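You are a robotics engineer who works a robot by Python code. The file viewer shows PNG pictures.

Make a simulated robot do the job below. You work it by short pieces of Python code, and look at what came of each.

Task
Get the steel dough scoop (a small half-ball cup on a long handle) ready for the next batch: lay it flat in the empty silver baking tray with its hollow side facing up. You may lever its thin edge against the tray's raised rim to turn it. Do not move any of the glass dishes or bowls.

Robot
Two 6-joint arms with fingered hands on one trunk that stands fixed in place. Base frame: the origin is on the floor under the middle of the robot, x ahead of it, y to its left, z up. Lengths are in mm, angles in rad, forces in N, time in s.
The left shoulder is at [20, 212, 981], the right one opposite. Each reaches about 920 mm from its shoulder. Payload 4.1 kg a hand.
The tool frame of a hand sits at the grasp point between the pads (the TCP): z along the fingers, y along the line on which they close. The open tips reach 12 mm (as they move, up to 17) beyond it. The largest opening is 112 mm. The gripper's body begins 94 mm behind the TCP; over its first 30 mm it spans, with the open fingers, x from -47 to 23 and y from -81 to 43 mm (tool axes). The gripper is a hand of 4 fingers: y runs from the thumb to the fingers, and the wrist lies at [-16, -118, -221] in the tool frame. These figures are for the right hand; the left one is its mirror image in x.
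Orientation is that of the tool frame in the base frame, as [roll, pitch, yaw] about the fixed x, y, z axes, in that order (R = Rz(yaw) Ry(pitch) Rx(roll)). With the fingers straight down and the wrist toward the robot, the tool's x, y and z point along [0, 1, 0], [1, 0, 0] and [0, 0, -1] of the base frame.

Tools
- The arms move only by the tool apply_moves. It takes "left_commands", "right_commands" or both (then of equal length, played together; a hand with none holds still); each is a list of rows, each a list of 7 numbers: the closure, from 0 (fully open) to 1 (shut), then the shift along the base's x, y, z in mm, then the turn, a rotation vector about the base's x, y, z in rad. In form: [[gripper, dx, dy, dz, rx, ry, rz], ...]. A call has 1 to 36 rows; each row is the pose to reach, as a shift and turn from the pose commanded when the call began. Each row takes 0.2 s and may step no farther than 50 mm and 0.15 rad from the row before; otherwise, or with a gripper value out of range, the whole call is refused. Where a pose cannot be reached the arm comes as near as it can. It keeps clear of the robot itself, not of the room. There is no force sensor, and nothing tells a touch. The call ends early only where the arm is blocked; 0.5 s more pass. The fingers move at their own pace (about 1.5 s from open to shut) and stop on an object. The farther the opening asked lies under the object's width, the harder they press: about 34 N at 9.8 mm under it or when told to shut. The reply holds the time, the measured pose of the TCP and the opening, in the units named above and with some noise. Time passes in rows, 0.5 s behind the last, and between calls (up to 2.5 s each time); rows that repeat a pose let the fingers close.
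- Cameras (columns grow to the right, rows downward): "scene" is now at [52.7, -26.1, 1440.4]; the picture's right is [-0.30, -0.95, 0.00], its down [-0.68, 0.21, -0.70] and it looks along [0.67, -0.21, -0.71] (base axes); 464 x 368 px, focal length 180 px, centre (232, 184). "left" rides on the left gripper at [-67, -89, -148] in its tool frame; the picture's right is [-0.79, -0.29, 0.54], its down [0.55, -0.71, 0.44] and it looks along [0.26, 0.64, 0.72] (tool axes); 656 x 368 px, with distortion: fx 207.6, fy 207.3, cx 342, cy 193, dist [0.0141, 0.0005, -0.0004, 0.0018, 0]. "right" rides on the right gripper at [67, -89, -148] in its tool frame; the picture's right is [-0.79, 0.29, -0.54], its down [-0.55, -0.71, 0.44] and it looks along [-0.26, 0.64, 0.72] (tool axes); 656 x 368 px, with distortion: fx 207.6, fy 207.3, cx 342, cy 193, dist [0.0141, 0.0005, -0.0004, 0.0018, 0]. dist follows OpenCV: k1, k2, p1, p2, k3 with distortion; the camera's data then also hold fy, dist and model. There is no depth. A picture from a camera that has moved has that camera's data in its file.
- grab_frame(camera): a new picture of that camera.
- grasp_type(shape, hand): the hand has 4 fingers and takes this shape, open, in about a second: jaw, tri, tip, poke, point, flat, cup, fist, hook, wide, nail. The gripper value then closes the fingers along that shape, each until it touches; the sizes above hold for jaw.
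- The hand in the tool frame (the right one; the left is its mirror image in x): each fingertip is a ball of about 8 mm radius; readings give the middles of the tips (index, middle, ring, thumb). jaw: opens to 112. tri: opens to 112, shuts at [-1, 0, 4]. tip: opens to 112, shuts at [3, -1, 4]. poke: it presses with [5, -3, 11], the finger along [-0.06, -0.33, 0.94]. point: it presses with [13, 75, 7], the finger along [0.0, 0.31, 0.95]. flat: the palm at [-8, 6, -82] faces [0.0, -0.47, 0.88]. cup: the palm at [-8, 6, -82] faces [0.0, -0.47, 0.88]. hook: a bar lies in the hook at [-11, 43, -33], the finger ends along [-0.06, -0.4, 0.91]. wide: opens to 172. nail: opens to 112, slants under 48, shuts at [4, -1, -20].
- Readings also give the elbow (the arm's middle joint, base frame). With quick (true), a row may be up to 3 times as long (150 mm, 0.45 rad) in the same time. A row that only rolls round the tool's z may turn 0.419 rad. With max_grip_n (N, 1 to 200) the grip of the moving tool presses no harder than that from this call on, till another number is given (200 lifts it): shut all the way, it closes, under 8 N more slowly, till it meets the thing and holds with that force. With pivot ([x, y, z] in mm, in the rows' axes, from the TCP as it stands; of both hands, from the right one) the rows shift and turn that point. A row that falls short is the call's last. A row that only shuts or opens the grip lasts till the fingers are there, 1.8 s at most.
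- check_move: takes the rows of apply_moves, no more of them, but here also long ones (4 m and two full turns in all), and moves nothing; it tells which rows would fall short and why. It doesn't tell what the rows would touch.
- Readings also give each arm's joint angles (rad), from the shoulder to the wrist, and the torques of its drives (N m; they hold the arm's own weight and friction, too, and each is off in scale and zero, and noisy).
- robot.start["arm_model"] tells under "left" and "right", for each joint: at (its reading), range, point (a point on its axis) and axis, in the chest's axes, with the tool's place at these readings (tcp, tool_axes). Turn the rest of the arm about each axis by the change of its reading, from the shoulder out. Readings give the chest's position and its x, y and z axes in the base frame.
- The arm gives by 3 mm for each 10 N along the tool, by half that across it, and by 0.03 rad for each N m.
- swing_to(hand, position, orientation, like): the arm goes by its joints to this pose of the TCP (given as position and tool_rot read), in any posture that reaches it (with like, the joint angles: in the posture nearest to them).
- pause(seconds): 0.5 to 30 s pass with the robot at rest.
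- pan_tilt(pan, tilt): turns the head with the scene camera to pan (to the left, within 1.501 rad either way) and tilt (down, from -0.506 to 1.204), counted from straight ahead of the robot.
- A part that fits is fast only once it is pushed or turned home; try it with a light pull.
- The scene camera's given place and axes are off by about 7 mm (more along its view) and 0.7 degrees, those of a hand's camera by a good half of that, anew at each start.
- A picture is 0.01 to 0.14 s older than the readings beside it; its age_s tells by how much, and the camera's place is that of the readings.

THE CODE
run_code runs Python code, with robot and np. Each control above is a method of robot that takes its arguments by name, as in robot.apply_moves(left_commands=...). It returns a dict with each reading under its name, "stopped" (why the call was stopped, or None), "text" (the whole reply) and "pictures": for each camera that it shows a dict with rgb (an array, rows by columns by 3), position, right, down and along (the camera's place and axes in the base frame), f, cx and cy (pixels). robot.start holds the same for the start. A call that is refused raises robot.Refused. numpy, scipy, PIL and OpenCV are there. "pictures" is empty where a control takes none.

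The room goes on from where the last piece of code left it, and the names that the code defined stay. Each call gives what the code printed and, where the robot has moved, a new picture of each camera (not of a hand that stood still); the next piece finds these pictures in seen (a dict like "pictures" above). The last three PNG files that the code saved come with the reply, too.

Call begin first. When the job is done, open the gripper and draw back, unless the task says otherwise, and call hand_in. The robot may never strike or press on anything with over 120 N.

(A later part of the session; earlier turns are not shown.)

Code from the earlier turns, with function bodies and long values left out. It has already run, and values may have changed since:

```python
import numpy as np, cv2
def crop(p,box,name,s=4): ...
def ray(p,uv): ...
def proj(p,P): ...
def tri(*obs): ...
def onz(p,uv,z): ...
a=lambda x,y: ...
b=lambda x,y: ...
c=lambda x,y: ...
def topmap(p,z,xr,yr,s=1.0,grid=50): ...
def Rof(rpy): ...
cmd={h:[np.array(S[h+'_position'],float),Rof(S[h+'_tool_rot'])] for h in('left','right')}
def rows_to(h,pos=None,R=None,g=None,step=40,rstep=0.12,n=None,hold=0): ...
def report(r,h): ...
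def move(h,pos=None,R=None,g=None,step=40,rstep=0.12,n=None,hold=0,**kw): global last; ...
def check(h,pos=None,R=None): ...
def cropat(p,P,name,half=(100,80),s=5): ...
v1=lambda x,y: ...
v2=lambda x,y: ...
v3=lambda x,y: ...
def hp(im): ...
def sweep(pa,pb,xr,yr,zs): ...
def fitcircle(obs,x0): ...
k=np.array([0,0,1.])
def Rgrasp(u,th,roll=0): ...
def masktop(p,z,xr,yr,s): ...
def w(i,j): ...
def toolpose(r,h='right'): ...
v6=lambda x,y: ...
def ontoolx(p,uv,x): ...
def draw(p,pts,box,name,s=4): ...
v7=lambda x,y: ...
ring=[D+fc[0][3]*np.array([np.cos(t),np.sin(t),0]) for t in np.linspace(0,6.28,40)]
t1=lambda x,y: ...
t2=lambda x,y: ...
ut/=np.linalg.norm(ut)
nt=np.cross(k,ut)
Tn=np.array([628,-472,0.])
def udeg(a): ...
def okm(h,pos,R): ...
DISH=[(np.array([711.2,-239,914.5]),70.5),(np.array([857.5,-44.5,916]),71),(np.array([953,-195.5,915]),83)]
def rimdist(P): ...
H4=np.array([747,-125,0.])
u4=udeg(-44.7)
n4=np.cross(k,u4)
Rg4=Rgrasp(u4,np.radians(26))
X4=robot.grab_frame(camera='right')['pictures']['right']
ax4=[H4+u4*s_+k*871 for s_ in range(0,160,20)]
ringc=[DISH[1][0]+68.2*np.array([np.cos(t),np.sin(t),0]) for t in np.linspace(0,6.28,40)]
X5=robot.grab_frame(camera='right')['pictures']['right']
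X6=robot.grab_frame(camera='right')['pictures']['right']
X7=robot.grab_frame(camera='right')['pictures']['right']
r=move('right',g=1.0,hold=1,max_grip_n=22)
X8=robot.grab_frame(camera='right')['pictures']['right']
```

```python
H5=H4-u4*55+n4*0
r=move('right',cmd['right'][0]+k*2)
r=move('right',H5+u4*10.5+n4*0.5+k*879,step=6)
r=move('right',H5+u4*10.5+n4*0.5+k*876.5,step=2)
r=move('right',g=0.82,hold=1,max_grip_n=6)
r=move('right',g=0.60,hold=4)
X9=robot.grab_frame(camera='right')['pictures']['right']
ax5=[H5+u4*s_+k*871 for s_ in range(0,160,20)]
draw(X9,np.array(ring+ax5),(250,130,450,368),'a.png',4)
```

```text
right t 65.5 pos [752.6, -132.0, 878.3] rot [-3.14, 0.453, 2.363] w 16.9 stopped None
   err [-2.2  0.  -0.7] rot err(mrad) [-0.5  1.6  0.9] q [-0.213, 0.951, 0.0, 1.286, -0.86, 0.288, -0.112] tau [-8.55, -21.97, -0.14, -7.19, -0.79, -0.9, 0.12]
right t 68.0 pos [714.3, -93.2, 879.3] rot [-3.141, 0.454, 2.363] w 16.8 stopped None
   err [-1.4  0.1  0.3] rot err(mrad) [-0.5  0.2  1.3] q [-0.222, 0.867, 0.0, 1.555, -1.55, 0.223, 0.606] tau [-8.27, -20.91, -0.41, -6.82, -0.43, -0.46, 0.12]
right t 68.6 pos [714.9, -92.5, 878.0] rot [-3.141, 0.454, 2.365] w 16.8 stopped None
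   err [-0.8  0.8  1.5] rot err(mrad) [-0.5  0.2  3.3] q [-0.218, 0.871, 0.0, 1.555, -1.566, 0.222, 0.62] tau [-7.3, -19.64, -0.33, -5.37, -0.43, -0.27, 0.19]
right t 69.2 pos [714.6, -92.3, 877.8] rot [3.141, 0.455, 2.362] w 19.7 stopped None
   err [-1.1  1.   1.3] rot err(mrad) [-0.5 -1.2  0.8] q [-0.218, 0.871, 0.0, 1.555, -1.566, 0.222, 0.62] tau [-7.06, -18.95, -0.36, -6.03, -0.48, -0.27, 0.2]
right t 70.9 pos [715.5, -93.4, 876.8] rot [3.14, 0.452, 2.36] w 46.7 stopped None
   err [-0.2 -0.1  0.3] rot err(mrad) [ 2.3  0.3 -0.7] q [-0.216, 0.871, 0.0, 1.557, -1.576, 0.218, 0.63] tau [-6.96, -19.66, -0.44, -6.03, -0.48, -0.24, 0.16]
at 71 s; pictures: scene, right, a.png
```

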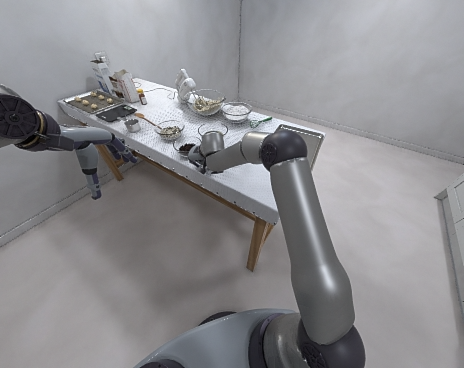

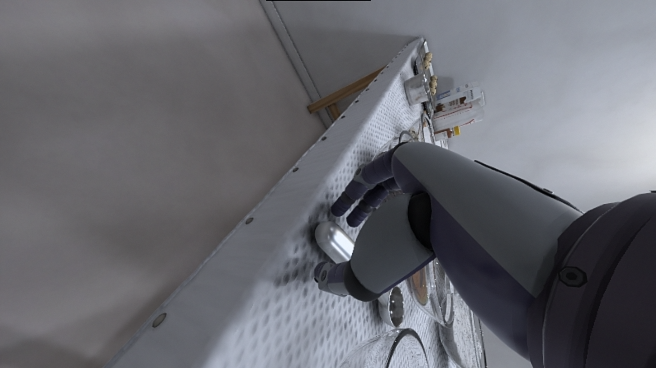

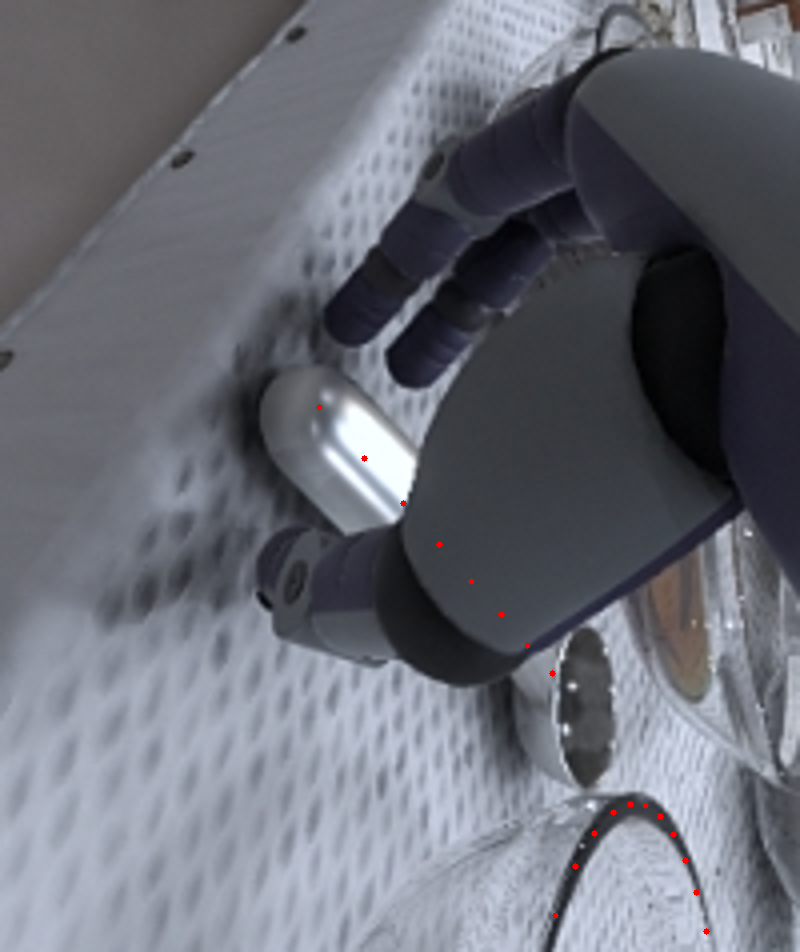

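```python
LEAN=np.radians(20);Rg5=Rgrasp(u4,LEAN)
r=move('right',cmd['right'][0]+k*4)
r=move('right',H5+u4*40-n4*0.5+k*880,Rg5,step=6)
Xa=robot.grab_frame(camera='right')['pictures']['right']
draw(Xa,np.array(ring+ax5),(250,130,450,368),'a.png',4)
r=move('right',H5+u4*56-n4*0.5+k*876.5,Rg5,step=4)
Xb=robot.grab_frame(camera='right')['pictures']['right']
draw(Xb,np.array(ring+ax5),(250,130,450,368),'b.png',4)
```

```text
right t 71.5 pos [716.0, -92.8, 880.0] rot [3.14, 0.452, 2.36] w 45.3 stopped None
   err [ 0.3  0.5 -0.5] rot err(mrad) [ 2.3  0.3 -0.7] q [-0.223, 0.867, 0.0, 1.552, -1.531, 0.223, 0.588] tau [-7.68, -20.9, -0.01, -6.72, -0.49, -0.31, 0.11]
right t 72.9 pos [734.6, -114.2, 879.5] rot [-3.139, 0.352, 2.366] w 45.8 stopped None
   err [-1.4  0.6 -0.5] rot err(mrad) [-3.8 -0.4  3.7] q [-0.246, 0.948, 0.0, 1.21, -0.515, 0.386, -0.37] tau [-8.15, -21.25, -0.18, -7.05, -0.95, -0.91, 0.24]
right t 74.4 pos [746.1, -127.7, 877.5] rot [-3.139, 0.352, 2.366] w 45.8 stopped None
   err [-1.3 -1.6  1. ] rot err(mrad) [-3.8 -0.4  3.7] q [-0.227, 0.983, 0.0, 1.121, -0.436, 0.429, -0.468] tau [-8.56, -21.54, -0.31, -6.78, -0.8, -0.88, 0.11]
at 74 s; pictures: scene, right, a.png, b.png
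```

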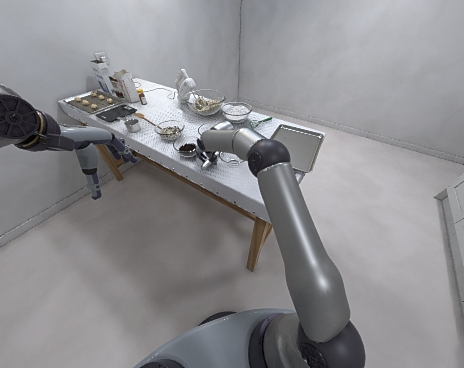

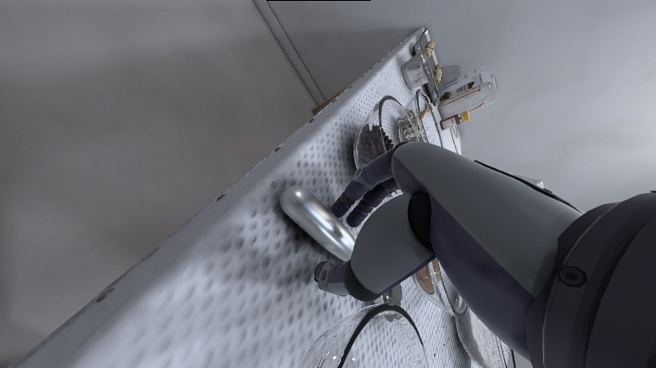

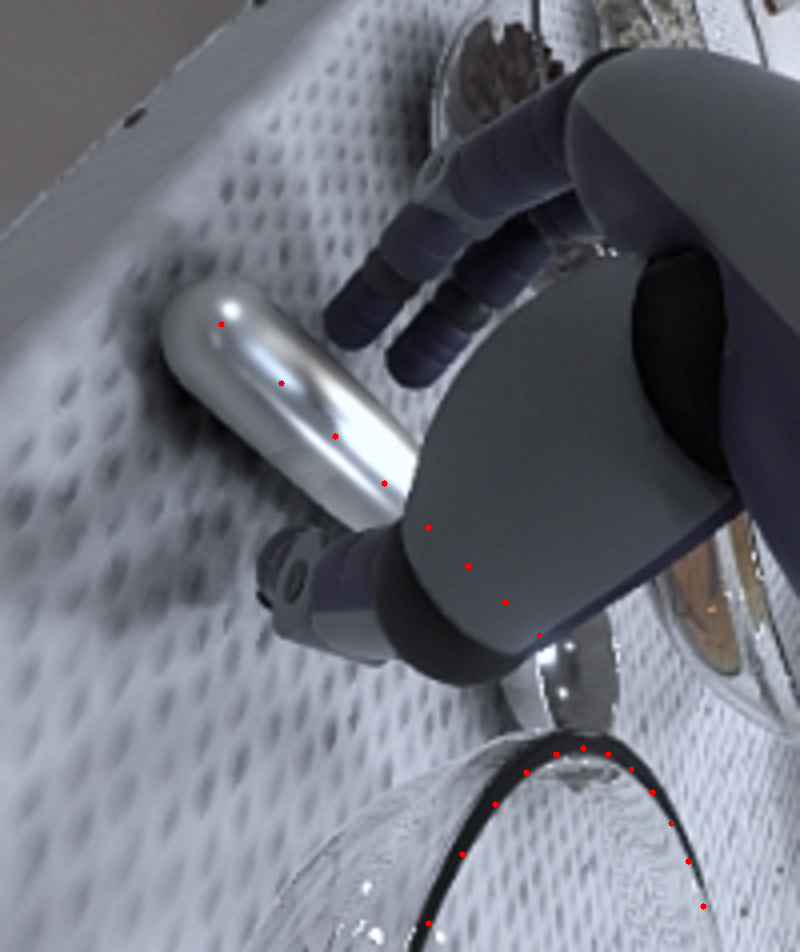

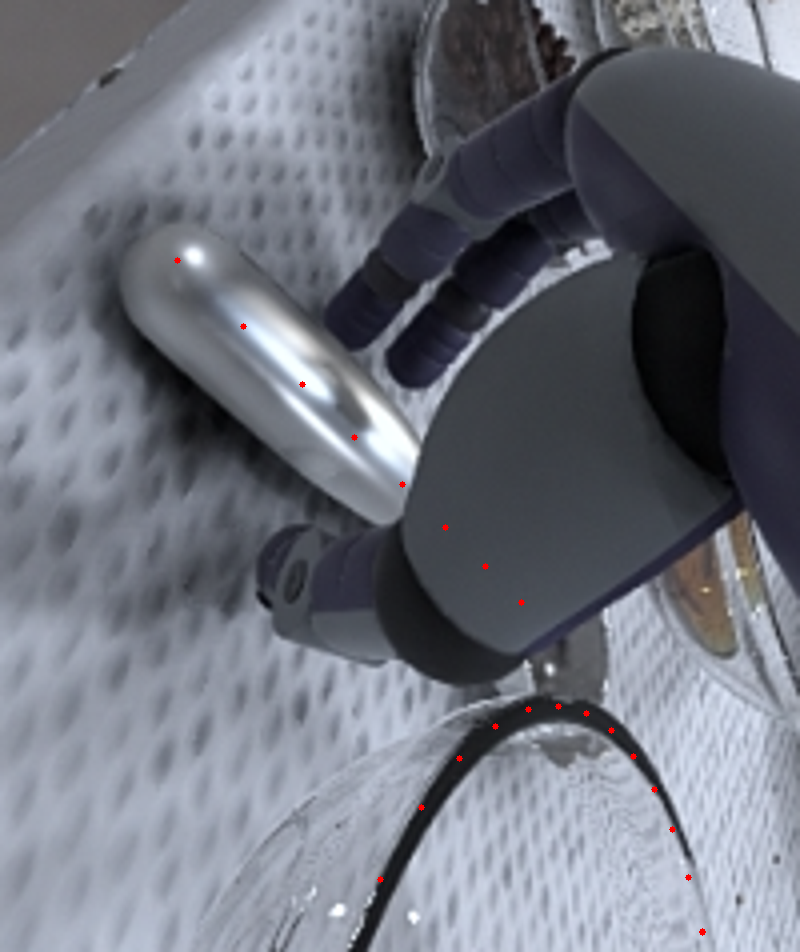

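```python
r=move('right',H5+u4*55+n4*2+k*874.8,Rg5)
r=move('right',g=0.70,hold=1,max_grip_n=6)
r=move('right',g=1.0,hold=2,max_grip_n=6)
r=move('right',g=1.0,hold=2,max_grip_n=28);print(r['right_fingertips'])
Xc=robot.grab_frame(camera='right')['pictures']['right']
draw(Xc,np.array(ring+ax5),(250,130,450,368),'a.png',4)
Gc=cmd['right'][0].copy()
r=move('right',Gc+k*14,step=3,hold=2);print(r['right_fingertips'])
Xd=robot.grab_frame(camera='right')['pictures']['right']
draw(Xd,np.array(ring+[a_+k*14 for a_ in ax5]),(250,130,450,368),'b.png',4)
```

```text
right t 75.0 pos [746.4, -123.9, 877.3] rot [3.141, 0.353, 2.365] w 45.6 stopped None
   err [-2.  -0.3  2.5] rot err(mrad) [-2.4 -3.2  3.8] q [-0.229, 0.986, 0.0, 1.119, -0.442, 0.424, -0.461] tau [-8.42, -20.28, -0.26, -5.46, -0.64, -0.78, 0.26]
right t 76.5 pos [746.0, -123.4, 877.1] rot [-3.141, 0.352, 2.366] w 33.0 stopped None
   err [-2.4  0.2  2.3] rot err(mrad) [-2.5 -1.7  4.4] q [-0.229, 0.986, 0.0, 1.119, -0.44, 0.424, -0.461] tau [-7.84, -19.98, -0.46, -5.53, -0.58, -0.61, 0.1]
right t 78.0 pos [747.0, -122.7, 877.1] rot [3.141, 0.354, 2.365] w 22.4 stopped None
   err [-1.4  0.9  2.3] rot err(mrad) [-3.1 -3.9  3.8] q [-0.229, 0.986, 0.0, 1.119, -0.44, 0.424, -0.461] tau [-6.94, -20.18, -0.37, -5.7, -0.66, -0.29, 0.12]
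right t 78.9 pos [747.0, -122.6, 877.3] rot [3.139, 0.354, 2.364] w 18.9 stopped None
   err [-1.4  1.   2.5] rot err(mrad) [-1.7 -5.2  3.5] q [-0.229, 0.986, 0.0, 1.119, -0.438, 0.422, -0.461] tau [-6.94, -19.54, -0.08, -5.6, -0.78, -0.16, 0.07]
[[7.7, 17.3, 3.1], [-11.1, 16.8, 3.1], [-27.4, -24.3, -61.5], [0.7, -17.9, 3.1]]
right t 80.5 pos [747.5, -123.7, 888.8] rot [-3.138, 0.352, 2.367] w 17.4 stopped None
   err [-0.9 -0.1  0. ] rot err(mrad) [-4.5  0.3  4.3] q [-0.236, 0.977, 0.0, 1.089, -0.415, 0.464, -0.485] tau [-8.69, -22.74, -0.57, -7.55, -0.97, -1.14, 0.15]
[[7.1, 18.4, 4.7], [-11.1, 16.8, 3.1], [-28.1, -24.1, -62.3], [1.3, -19.3, 2.9]]
at 81 s; pictures: scene, right, a.png, b.png
```

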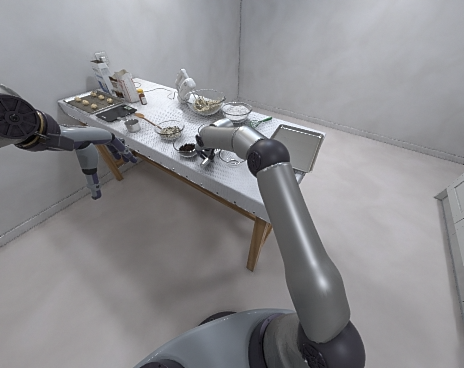

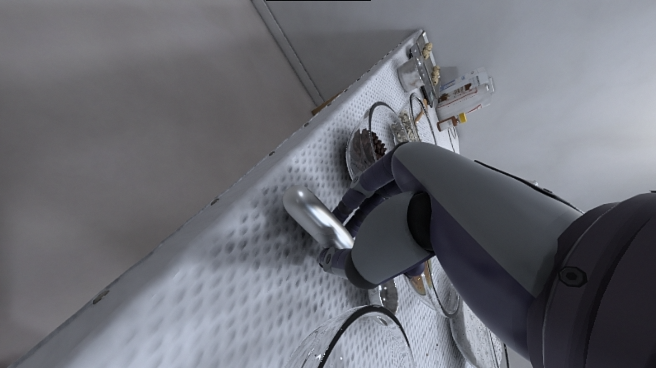

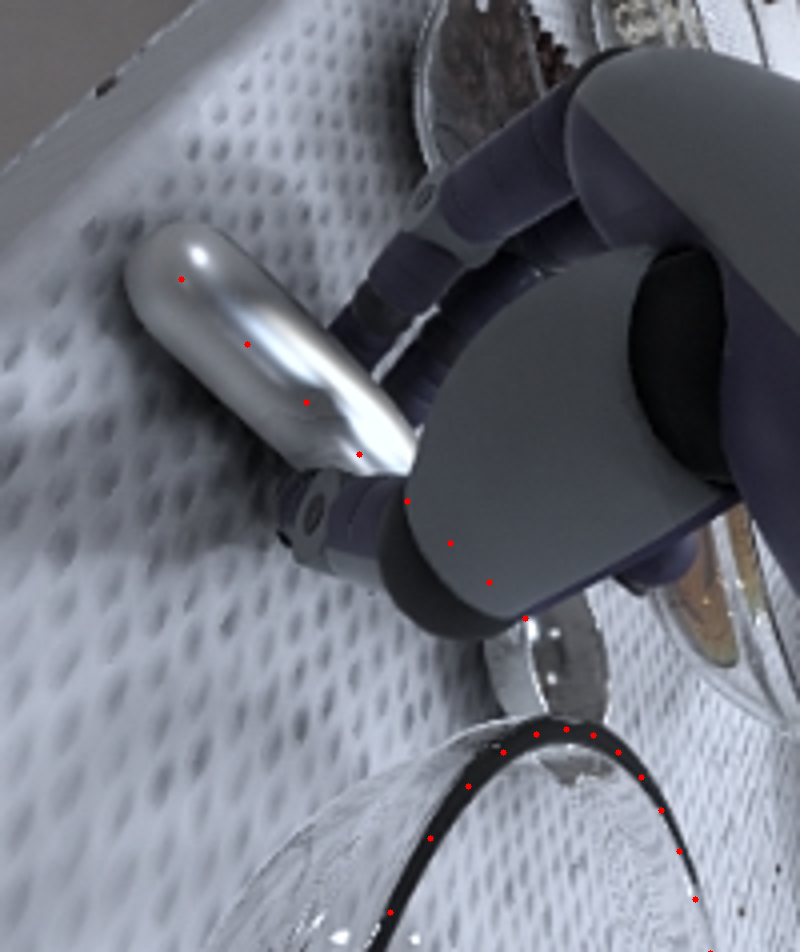

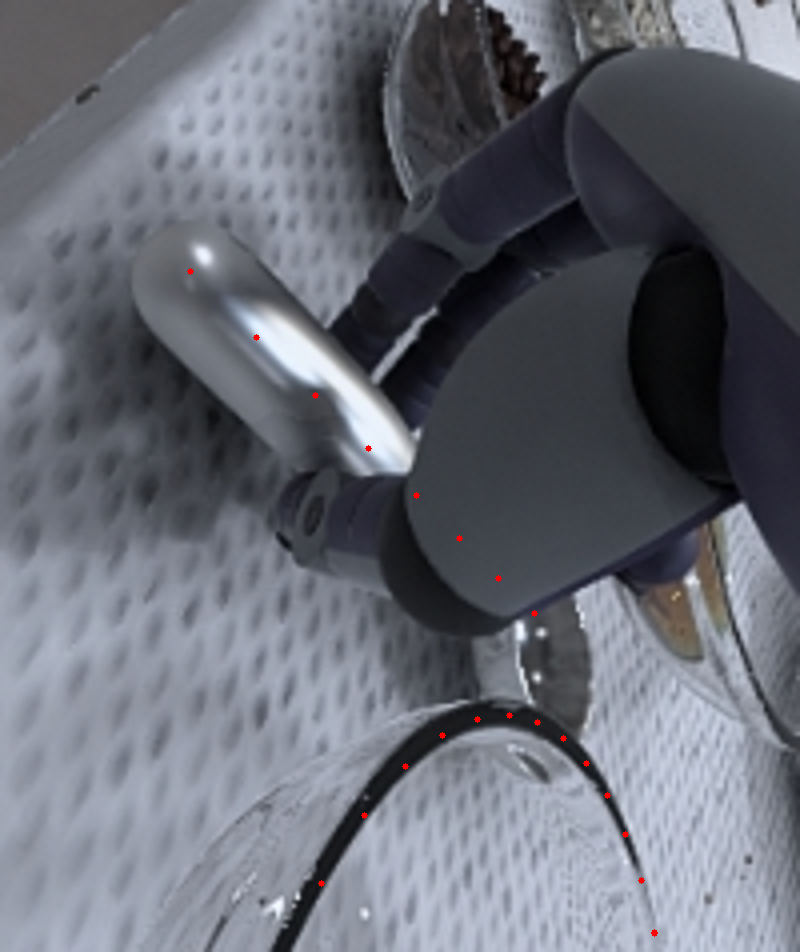

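```python
r=move('right',Gc+k*34,step=5,hold=1);print(r['right_fingertips'])
Xe=robot.grab_frame(camera='right')['pictures']['right']
robot.pause(seconds=2)
Xf=robot.grab_frame(camera='right')['pictures']['right']
draw(Xe,np.array(ring+[a_+k*34 for a_ in ax5]),(250,130,450,368),'a.png',4)
draw(Xf,np.array(ring+[a_+k*34 for a_ in ax5]),(250,130,450,368),'b.png',4)
```

```text
right t 81.6 pos [747.2, -123.9, 908.5] rot [-3.14, 0.352, 2.366] w 17.3 stopped None
   err [-1.2 -0.3 -0.3] rot err(mrad) [-3.1 -1.   4. ] q [-0.25, 0.965, 0.0, 1.044, -0.387, 0.522, -0.51] tau [-8.8, -22.5, -0.16, -7.42, -0.86, -1.09, 0.11]
[[7.6, 17.5, 3.5], [-11.1, 16.8, 3.1], [-28.1, -24.1, -62.3], [1.3, -19.3, 2.9]]
at 84 s; pictures: scene, right, a.png, b.png
```

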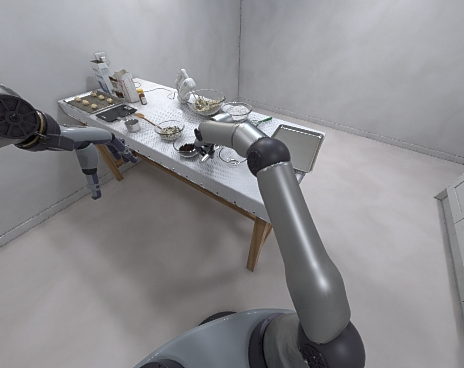

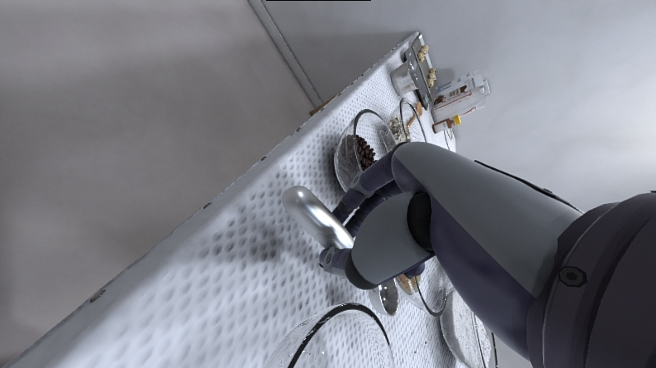

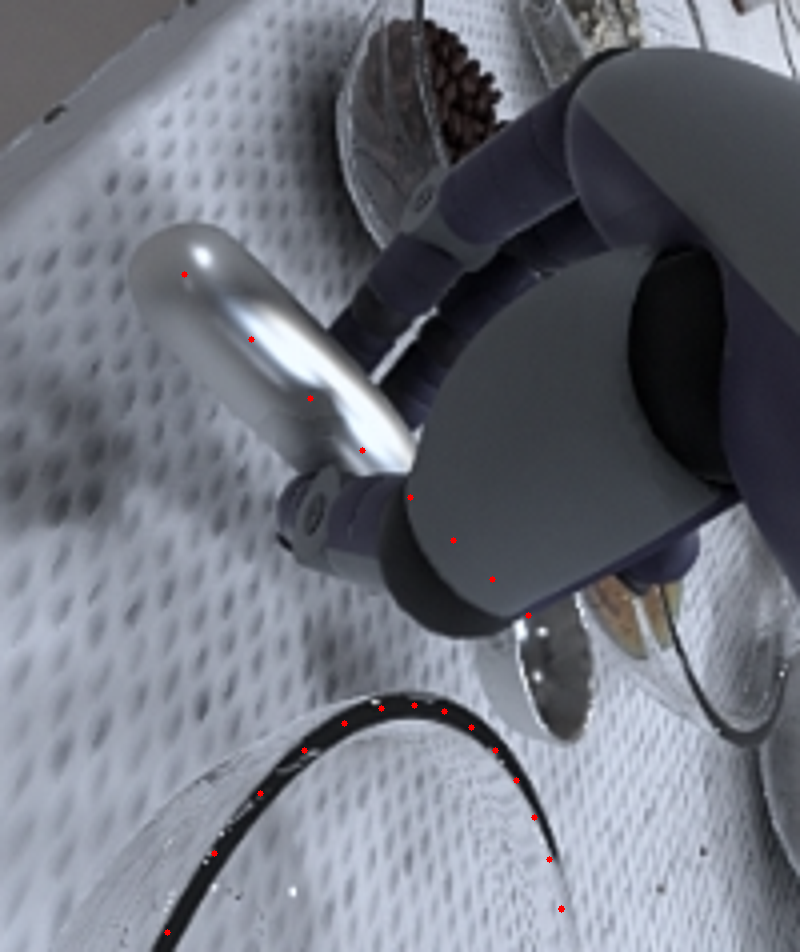

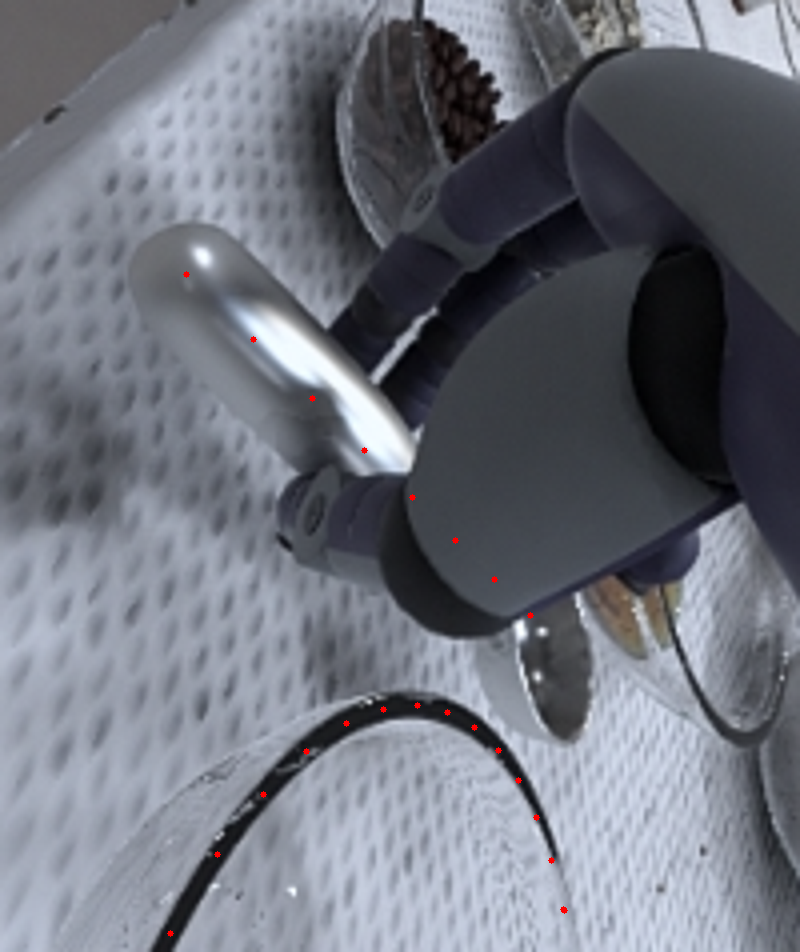

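```python
r=move('right',[738,-125,975],step=10)
Pt=Tn+ut*90+nt*15;uT=udeg(-80);RT=Rgrasp(uT,LEAN)
print(Pt)
check('right',[690,-380,975],Rgrasp(udeg(-65),LEAN))
check('right',Pt+k*940,RT)
Xg=robot.grab_frame(camera='right')['pictures']['right']
crop(Xg,(250,130,450,368),'a.png',4)
```

```text
right t 85.5 pos [736.3, -124.8, 974.6] rot [-3.14, 0.352, 2.366] w 17.3 stopped None
   err [-1.7  0.2 -0.4] rot err(mrad) [-3.1 -1.   4. ] q [-0.29, 0.899, 0.0, 0.955, -0.344, 0.681, -0.546] tau [-8.54, -22.67, -0.42, -7.29, -1.05, -1.25, 0.18]
[ 702.3 -524.9    0. ]
every row is in reach
right fingertips at the last pose, as now bent (base frame): [[703.0, -367.0, 969.0], [709.0, -383.0, 975.0], [669.0, -394.0, 1044.0], [672.0, -388.0, 972.0]]
every row is in reach
right fingertips at the last pose, as now bent (base frame): [[718.0, -516.0, 934.0], [720.0, -533.0, 940.0], [679.0, -534.0, 1009.0], [683.0, -528.0, 937.0]]
at 85 s; pictures: scene, right, a.png
```

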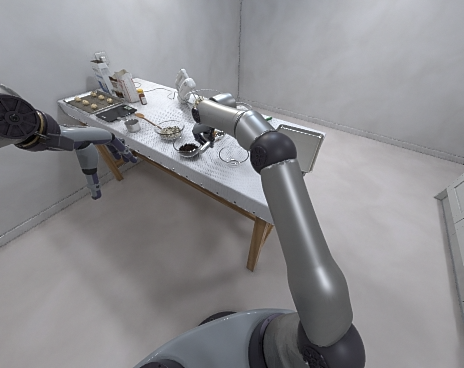

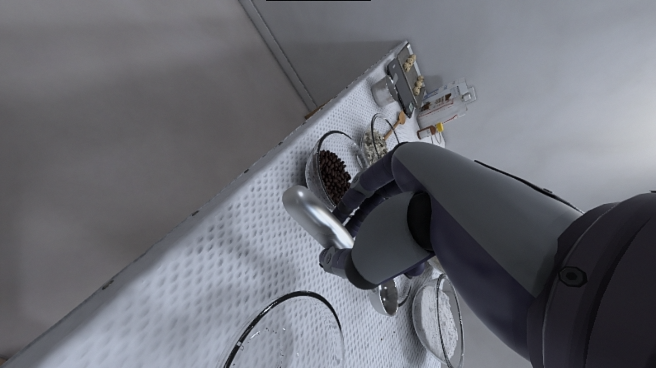

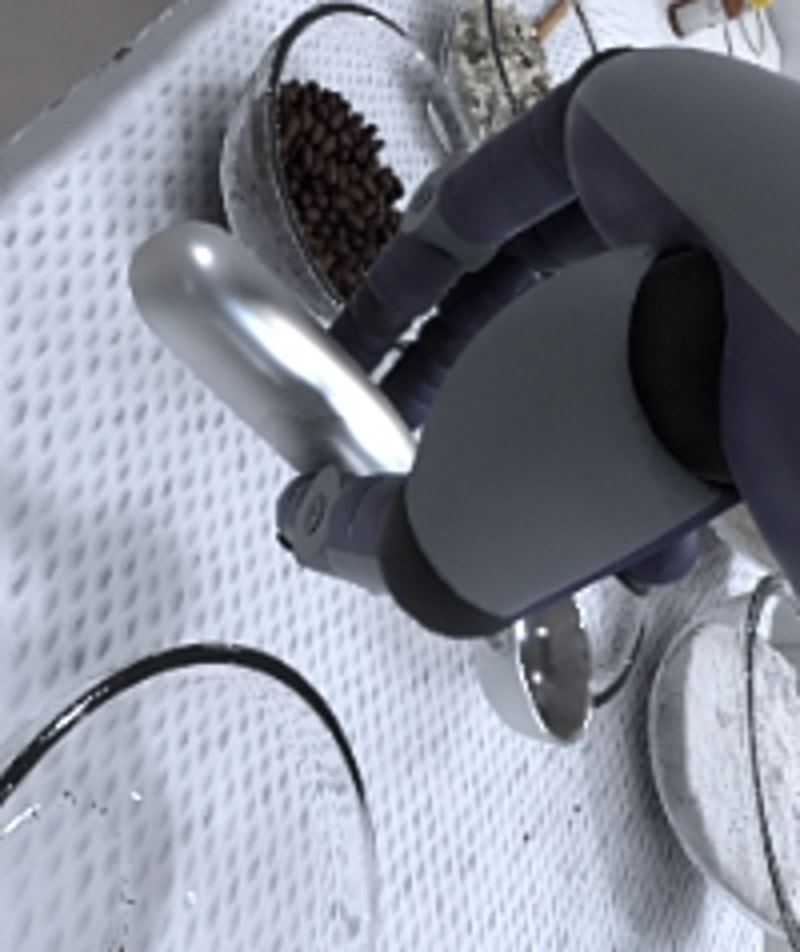

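```python
r=move('right',[690,-380,975],Rgrasp(udeg(-65),LEAN),step=16)
Xh=robot.grab_frame(camera='right')['pictures']['right']
crop(Xh,(250,130,450,368),'a.png',3)
r=move('right',Pt+k*935,RT,step=15);print(r['right_fingertips'])
Xi=robot.grab_frame(camera='right')['pictures']['right']
crop(Xi,(150,60,500,368),'b.png',3)
crop(robot.grab_frame(camera='scene')['pictures']['scene'],(220,90,360,200),'c.png',7)
```

```text
right t 89.3 pos [689.1, -378.8, 975.1] rot [-3.137, 0.35, 2.01] w 17.2 stopped None
   err [-0.9  1.2  0.1] rot err(mrad) [-2.7  3.5  1.3] q [0.045, 0.649, 0.0, 1.218, -0.429, 0.562, -0.456] tau [-7.99, -19.81, -0.17, -7.11, -1.04, -1.24, 0.2]
right t 92.1 pos [701.7, -526.0, 936.6] rot [-3.138, 0.349, 1.754] w 17.2 stopped None
   err [-0.6 -1.1  1.6] rot err(mrad) [-0.5  3.3  7.4] q [0.248, 0.843, 0.0, 0.822, -0.393, 0.679, -0.475] tau [-8.14, -23.48, -0.26, -8.14, -0.96, -1.02, 0.1]
[[7.6, 17.5, 3.5], [-11.1, 16.8, 3.1], [-28.1, -24.1, -62.3], [0.3, -19.2, 2.8]]
at 92 s; pictures: scene, right, a.png, b.png, c.png
```

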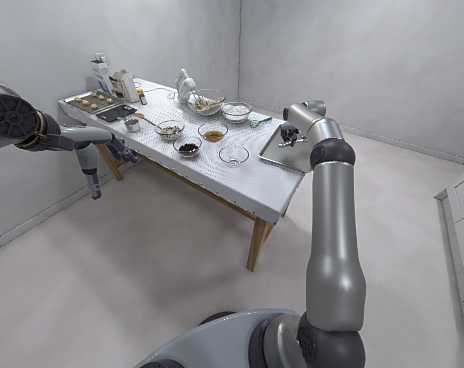

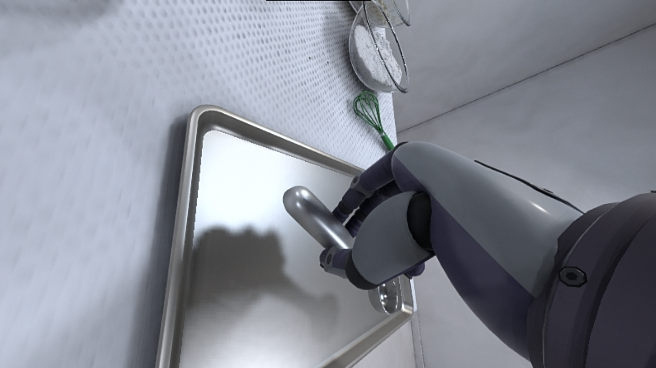

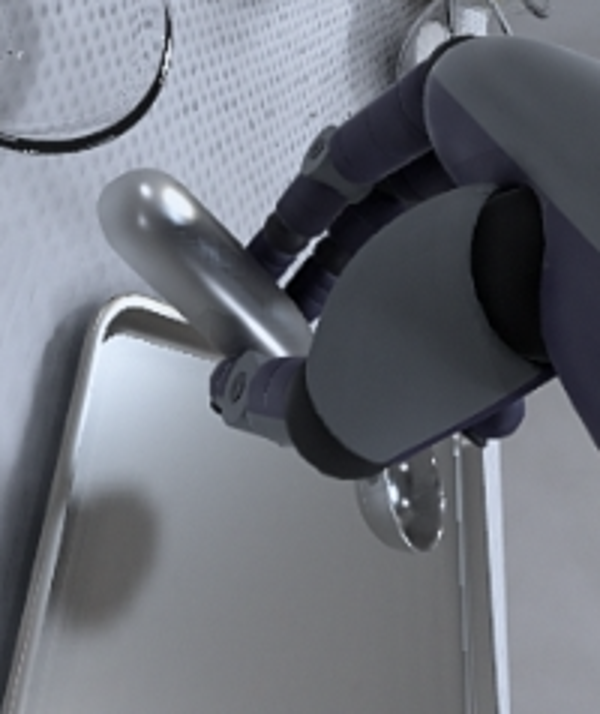

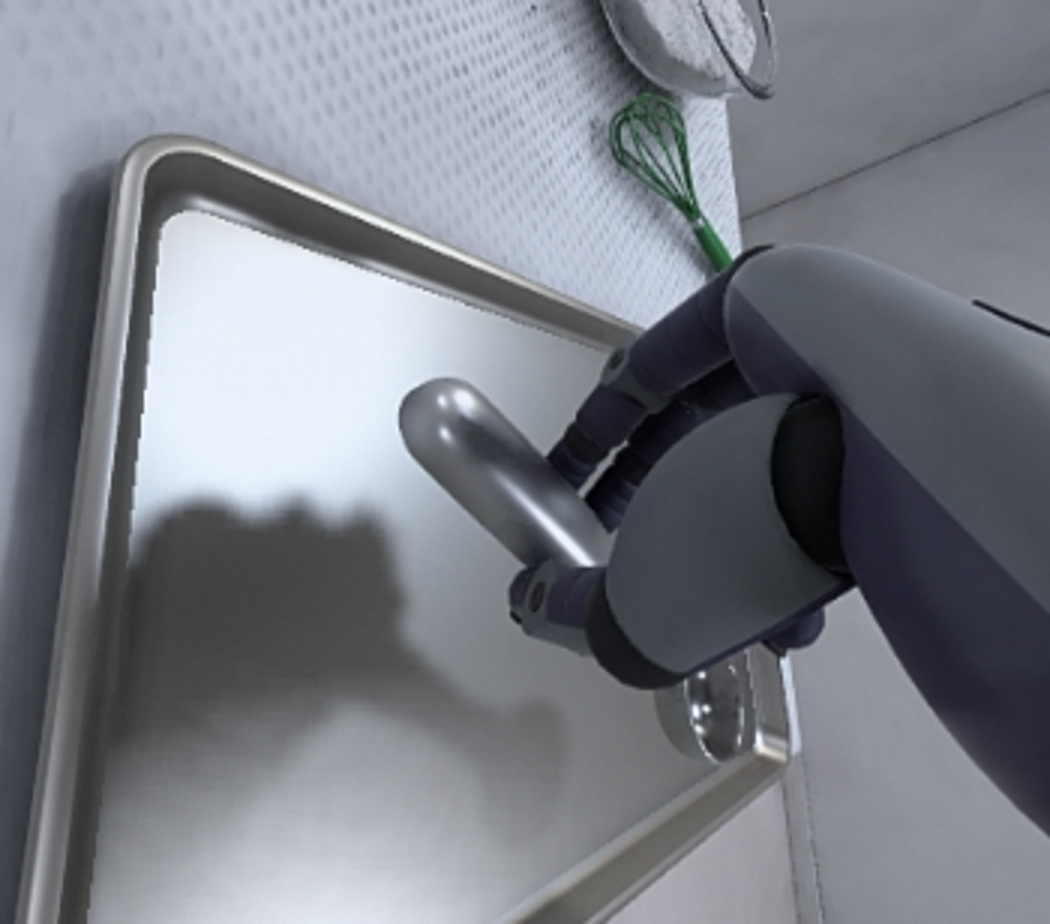

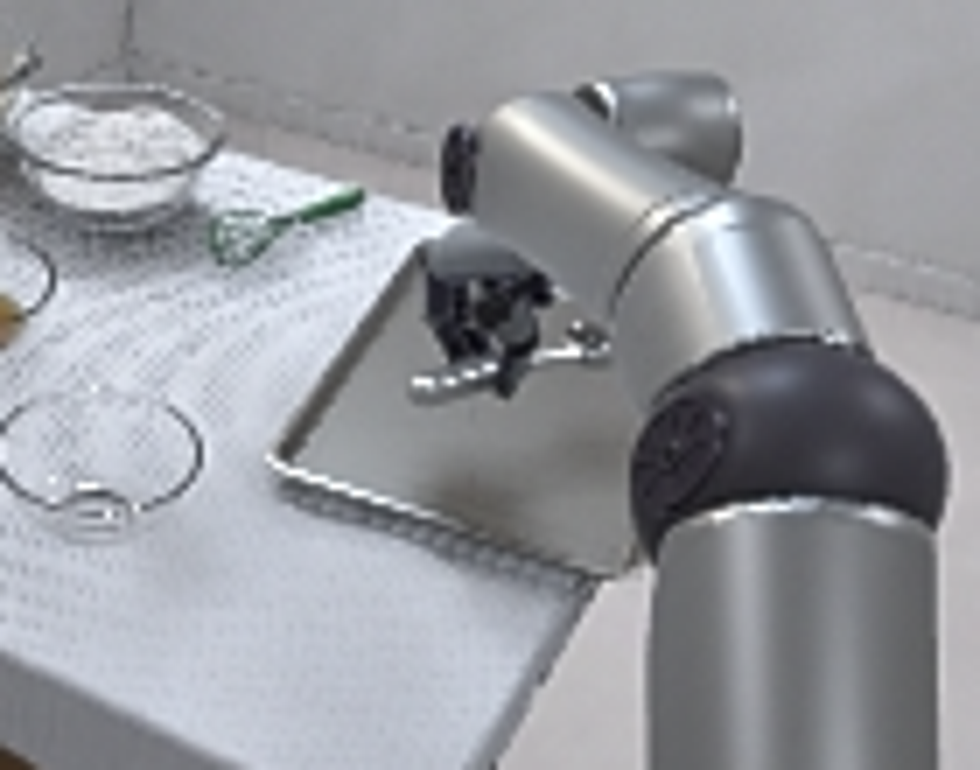

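```python
Pt=Tn+ut*100+nt*15;RT=Rgrasp(uT,np.radians(21.5))
check('right',Pt+k*880,RT)
r=move('right',Pt+k*895,RT,step=8)
for z in (887,884,881.5):
    r=move('right',Pt+k*z,RT,step=3)
Xj=robot.grab_frame(camera='right')['pictures']['right']
crop(Xj,(200,100,460,368),'a.png',4)
```

```text
every row is in reach
right fingertips at the last pose, as now bent (base frame): [[725.0, -523.0, 874.0], [727.0, -540.0, 881.0], [685.0, -539.0, 949.0], [690.0, -536.0, 878.0]]
right t 93.7 pos [706.9, -530.5, 895.4] rot [3.141, 0.369, 1.75] w 17.2 stopped None
   err [-2.5  1.5  0.4] rot err(mrad) [6.2 0.6 4.9] q [0.274, 0.874, 0.0, 0.908, -0.456, 0.55, -0.424] tau [-8.07, -24.35, -0.29, -7.49, -0.95, -1.2, 0.15]
right t 94.6 pos [707.9, -533.7, 886.5] rot [3.139, 0.373, 1.751] w 17.2 stopped None
   err [-1.5 -1.7 -0.5] rot err(mrad) [ 2.6 -2.   6.6] q [0.281, 0.885, 0.0, 0.915, -0.459, 0.531, -0.421] tau [-8.2, -23.43, -0.09, -7.32, -1.09, -1.21, 0.17]
right t 95.2 pos [709.2, -532.0, 883.6] rot [3.139, 0.373, 1.751] w 17.2 stopped None
   err [-0.2 -0.  -0.4] rot err(mrad) [ 2.6 -2.   6.6] q [0.283, 0.887, 0.0, 0.922, -0.464, 0.524, -0.415] tau [-8.34, -23.71, -0.45, -7.35, -1.09, -1.24, 0.17]
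right t 95.8 pos [708.2, -531.5, 881.9] rot [3.139, 0.373, 1.751] w 17.2 stopped None
   err [-1.2  0.5  0.4] rot err(mrad) [ 2.6 -2.   6.6] q [0.284, 0.887, 0.0, 0.929, -0.469, 0.517, -0.41] tau [-8.14, -23.52, -0.39, -7.26, -1.1, -1.22, 0.23]
at 96 s; pictures: scene, right, a.png
```

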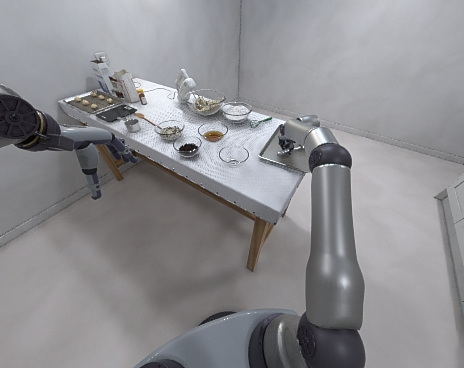

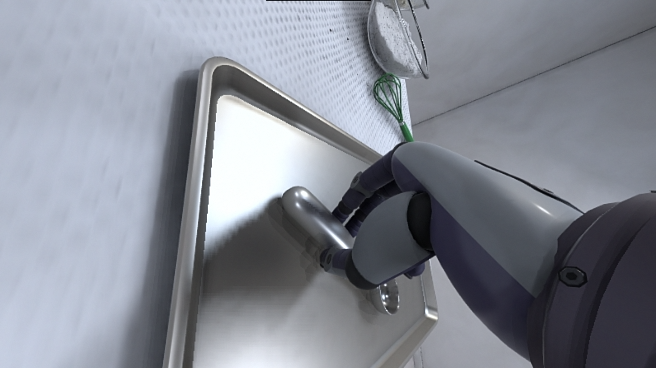

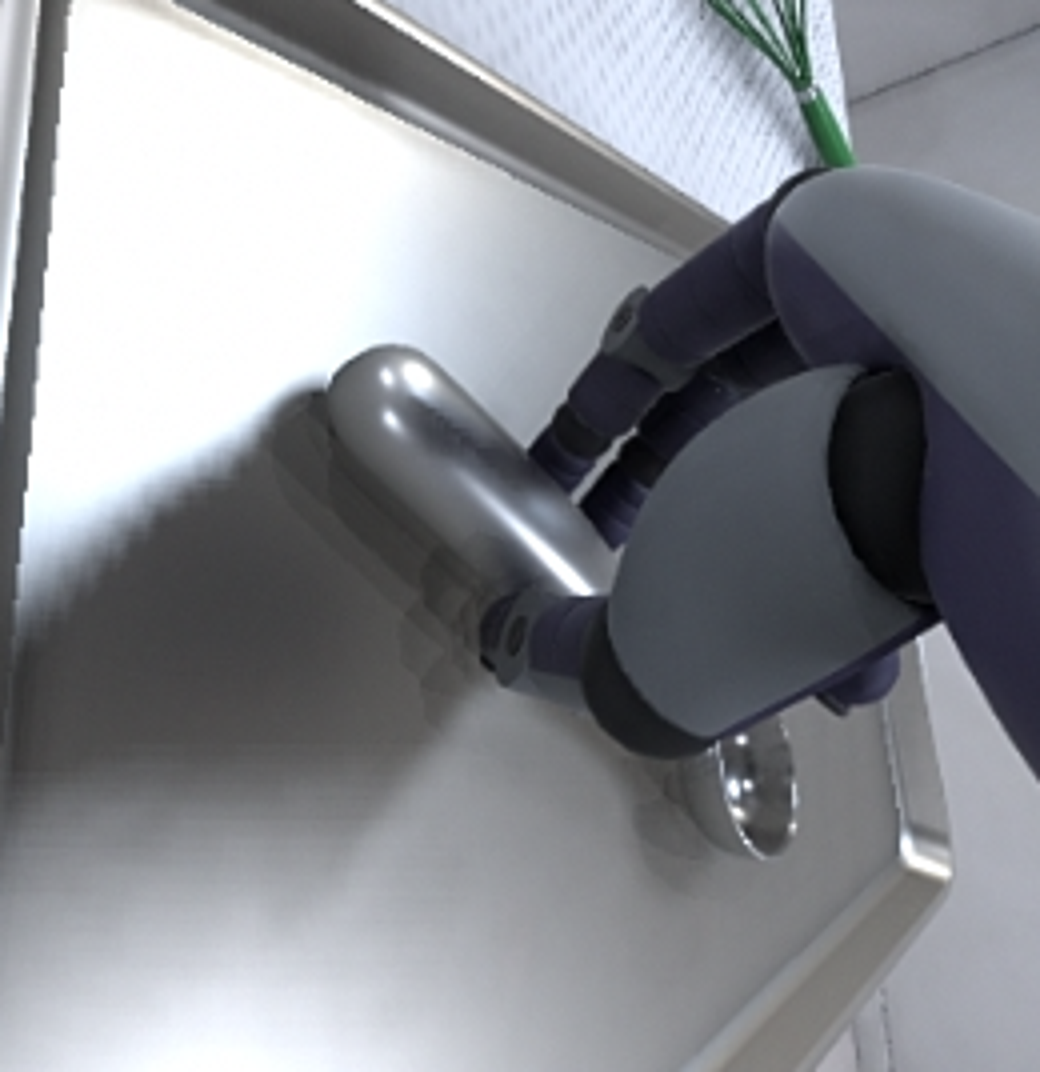

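```python
for z in (880,878.5,877,875.5,874):
    r=move('right',Pt+k*z,RT)
    tq=r['right_joint torques']
    if tq[3]>-6.4 and tq[1]>-22.4: break
Xk=robot.grab_frame(camera='right')['pictures']['right']
crop(Xk,(200,100,460,368),'a.png',4)
```

```text
right t 96.3 pos [708.4, -532.1, 880.1] rot [3.139, 0.373, 1.751] w 17.3 stopped None
   err [-1.  -0.1  0.1] rot err(mrad) [ 2.6 -2.   6.6] q [0.284, 0.888, 0.0, 0.932, -0.473, 0.511, -0.407] tau [-8.02, -23.81, -0.26, -7.12, -1.03, -1.15, 0.21]
right t 96.6 pos [708.5, -532.1, 880.0] rot [3.137, 0.373, 1.75] w 17.3 stopped None
   err [-0.9 -0.1  1.5] rot err(mrad) [ 3.  -3.8  6.3] q [0.284, 0.888, 0.0, 0.934, -0.475, 0.51, -0.407] tau [-7.42, -22.55, -0.31, -6.52, -0.93, -0.99, 0.18]
right t 97.0 pos [708.7, -532.1, 879.9] rot [3.136, 0.374, 1.75] w 17.4 stopped None
   err [-0.7 -0.1  2.9] rot err(mrad) [ 2.1 -4.9  6.7] q [0.286, 0.887, 0.0, 0.937, -0.476, 0.504, -0.403] tau [-6.93, -20.22, -0.06, -5.08, -0.74, -0.65, 0.22]
at 97 s; pictures: scene, a.png
```

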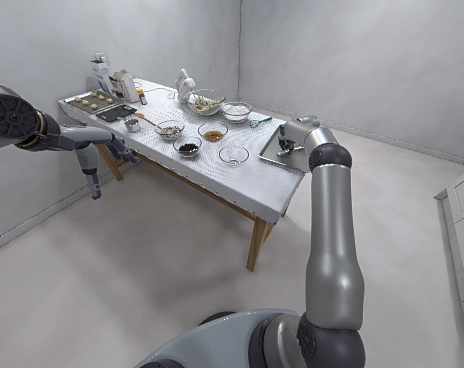

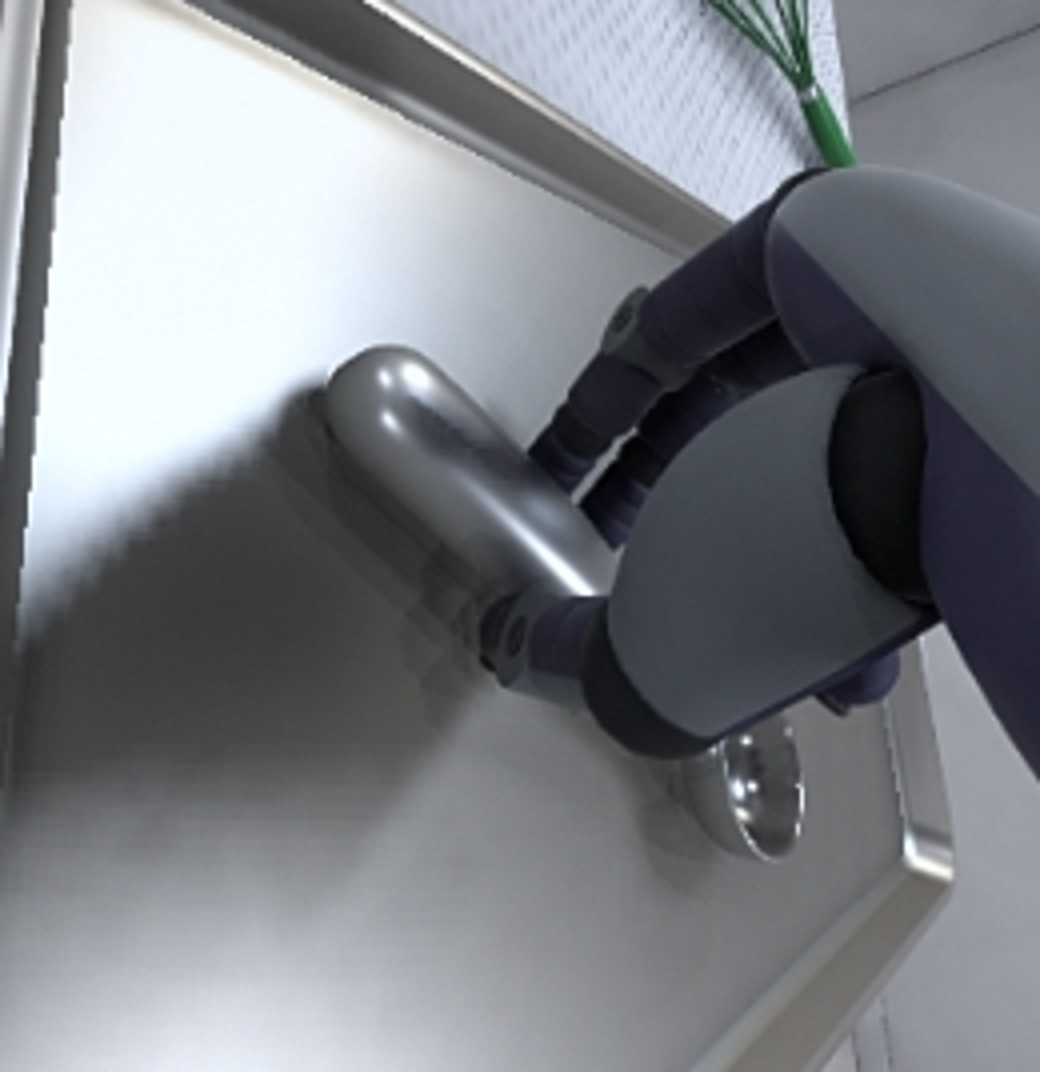

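```python
r=move('right',Pt+k*879,RT)
r=move('right',g=1.0,hold=1,max_grip_n=6)
r=move('right',g=0.79,hold=2)
r=move('right',g=0.72,hold=2)
Xl=robot.grab_frame(camera='right')['pictures']['right']
r=move('right',g=0.50,hold=3)
robot.pause(seconds=2)
Xm=robot.grab_frame(camera='right')['pictures']['right']
crop(Xl,(200,100,460,368),'a.png',3);crop(Xm,(200,100,460,368),'b.png',3)
```

```text
right t 97.6 pos [708.2, -531.9, 879.9] rot [3.138, 0.372, 1.751] w 17.4 stopped None
   err [-1.2  0.1  0.9] rot err(mrad) [ 3.8 -2.7  7. ] q [0.284, 0.885, 0.0, 0.939, -0.476, 0.504, -0.403] tau [-7.52, -21.18, 0.08, -6.58, -0.76, -0.7, 0.15]
right t 98.5 pos [708.3, -531.9, 879.9] rot [3.138, 0.372, 1.752] w 20.0 stopped None
   err [-1.1  0.1  0.9] rot err(mrad) [ 3.8 -2.7  8. ] q [0.284, 0.887, 0.0, 0.937, -0.475, 0.506, -0.405] tau [-7.35, -20.98, -0.28, -6.05, -0.76, -0.61, 0.24]
right t 99.2 pos [708.1, -531.9, 879.6] rot [3.138, 0.372, 1.751] w 23.5 stopped None
   err [-1.3  0.1  0.6] rot err(mrad) [ 3.8 -2.7  7. ] q [0.284, 0.887, 0.0, 0.937, -0.475, 0.506, -0.403] tau [-7.54, -21.54, -0.65, -5.77, -0.66, -0.74, 0.11]
right t 100.2 pos [708.1, -531.8, 880.0] rot [3.138, 0.372, 1.752] w 33.8 stopped None
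   err [-1.3  0.2  1. ] rot err(mrad) [ 3.8 -2.7  8. ] q [0.284, 0.885, 0.0, 0.939, -0.475, 0.506, -0.405] tau [-7.74, -21.53, -0.04, -6.07, -0.7, -0.78, 0.15]
right t 101.9 pos [708.6, -531.7, 880.0] rot [3.136, 0.372, 1.75] w 56.9 stopped None
   err [-0.8  0.3  1. ] rot err(mrad) [ 4.1 -4.6  6.7] q [0.286, 0.885, 0.0, 0.939, -0.473, 0.503, -0.405] tau [-6.69, -21.4, -0.54, -5.88, -0.8, -0.4, 0.15]
at 104 s; pictures: scene, right, a.png, b.png
```

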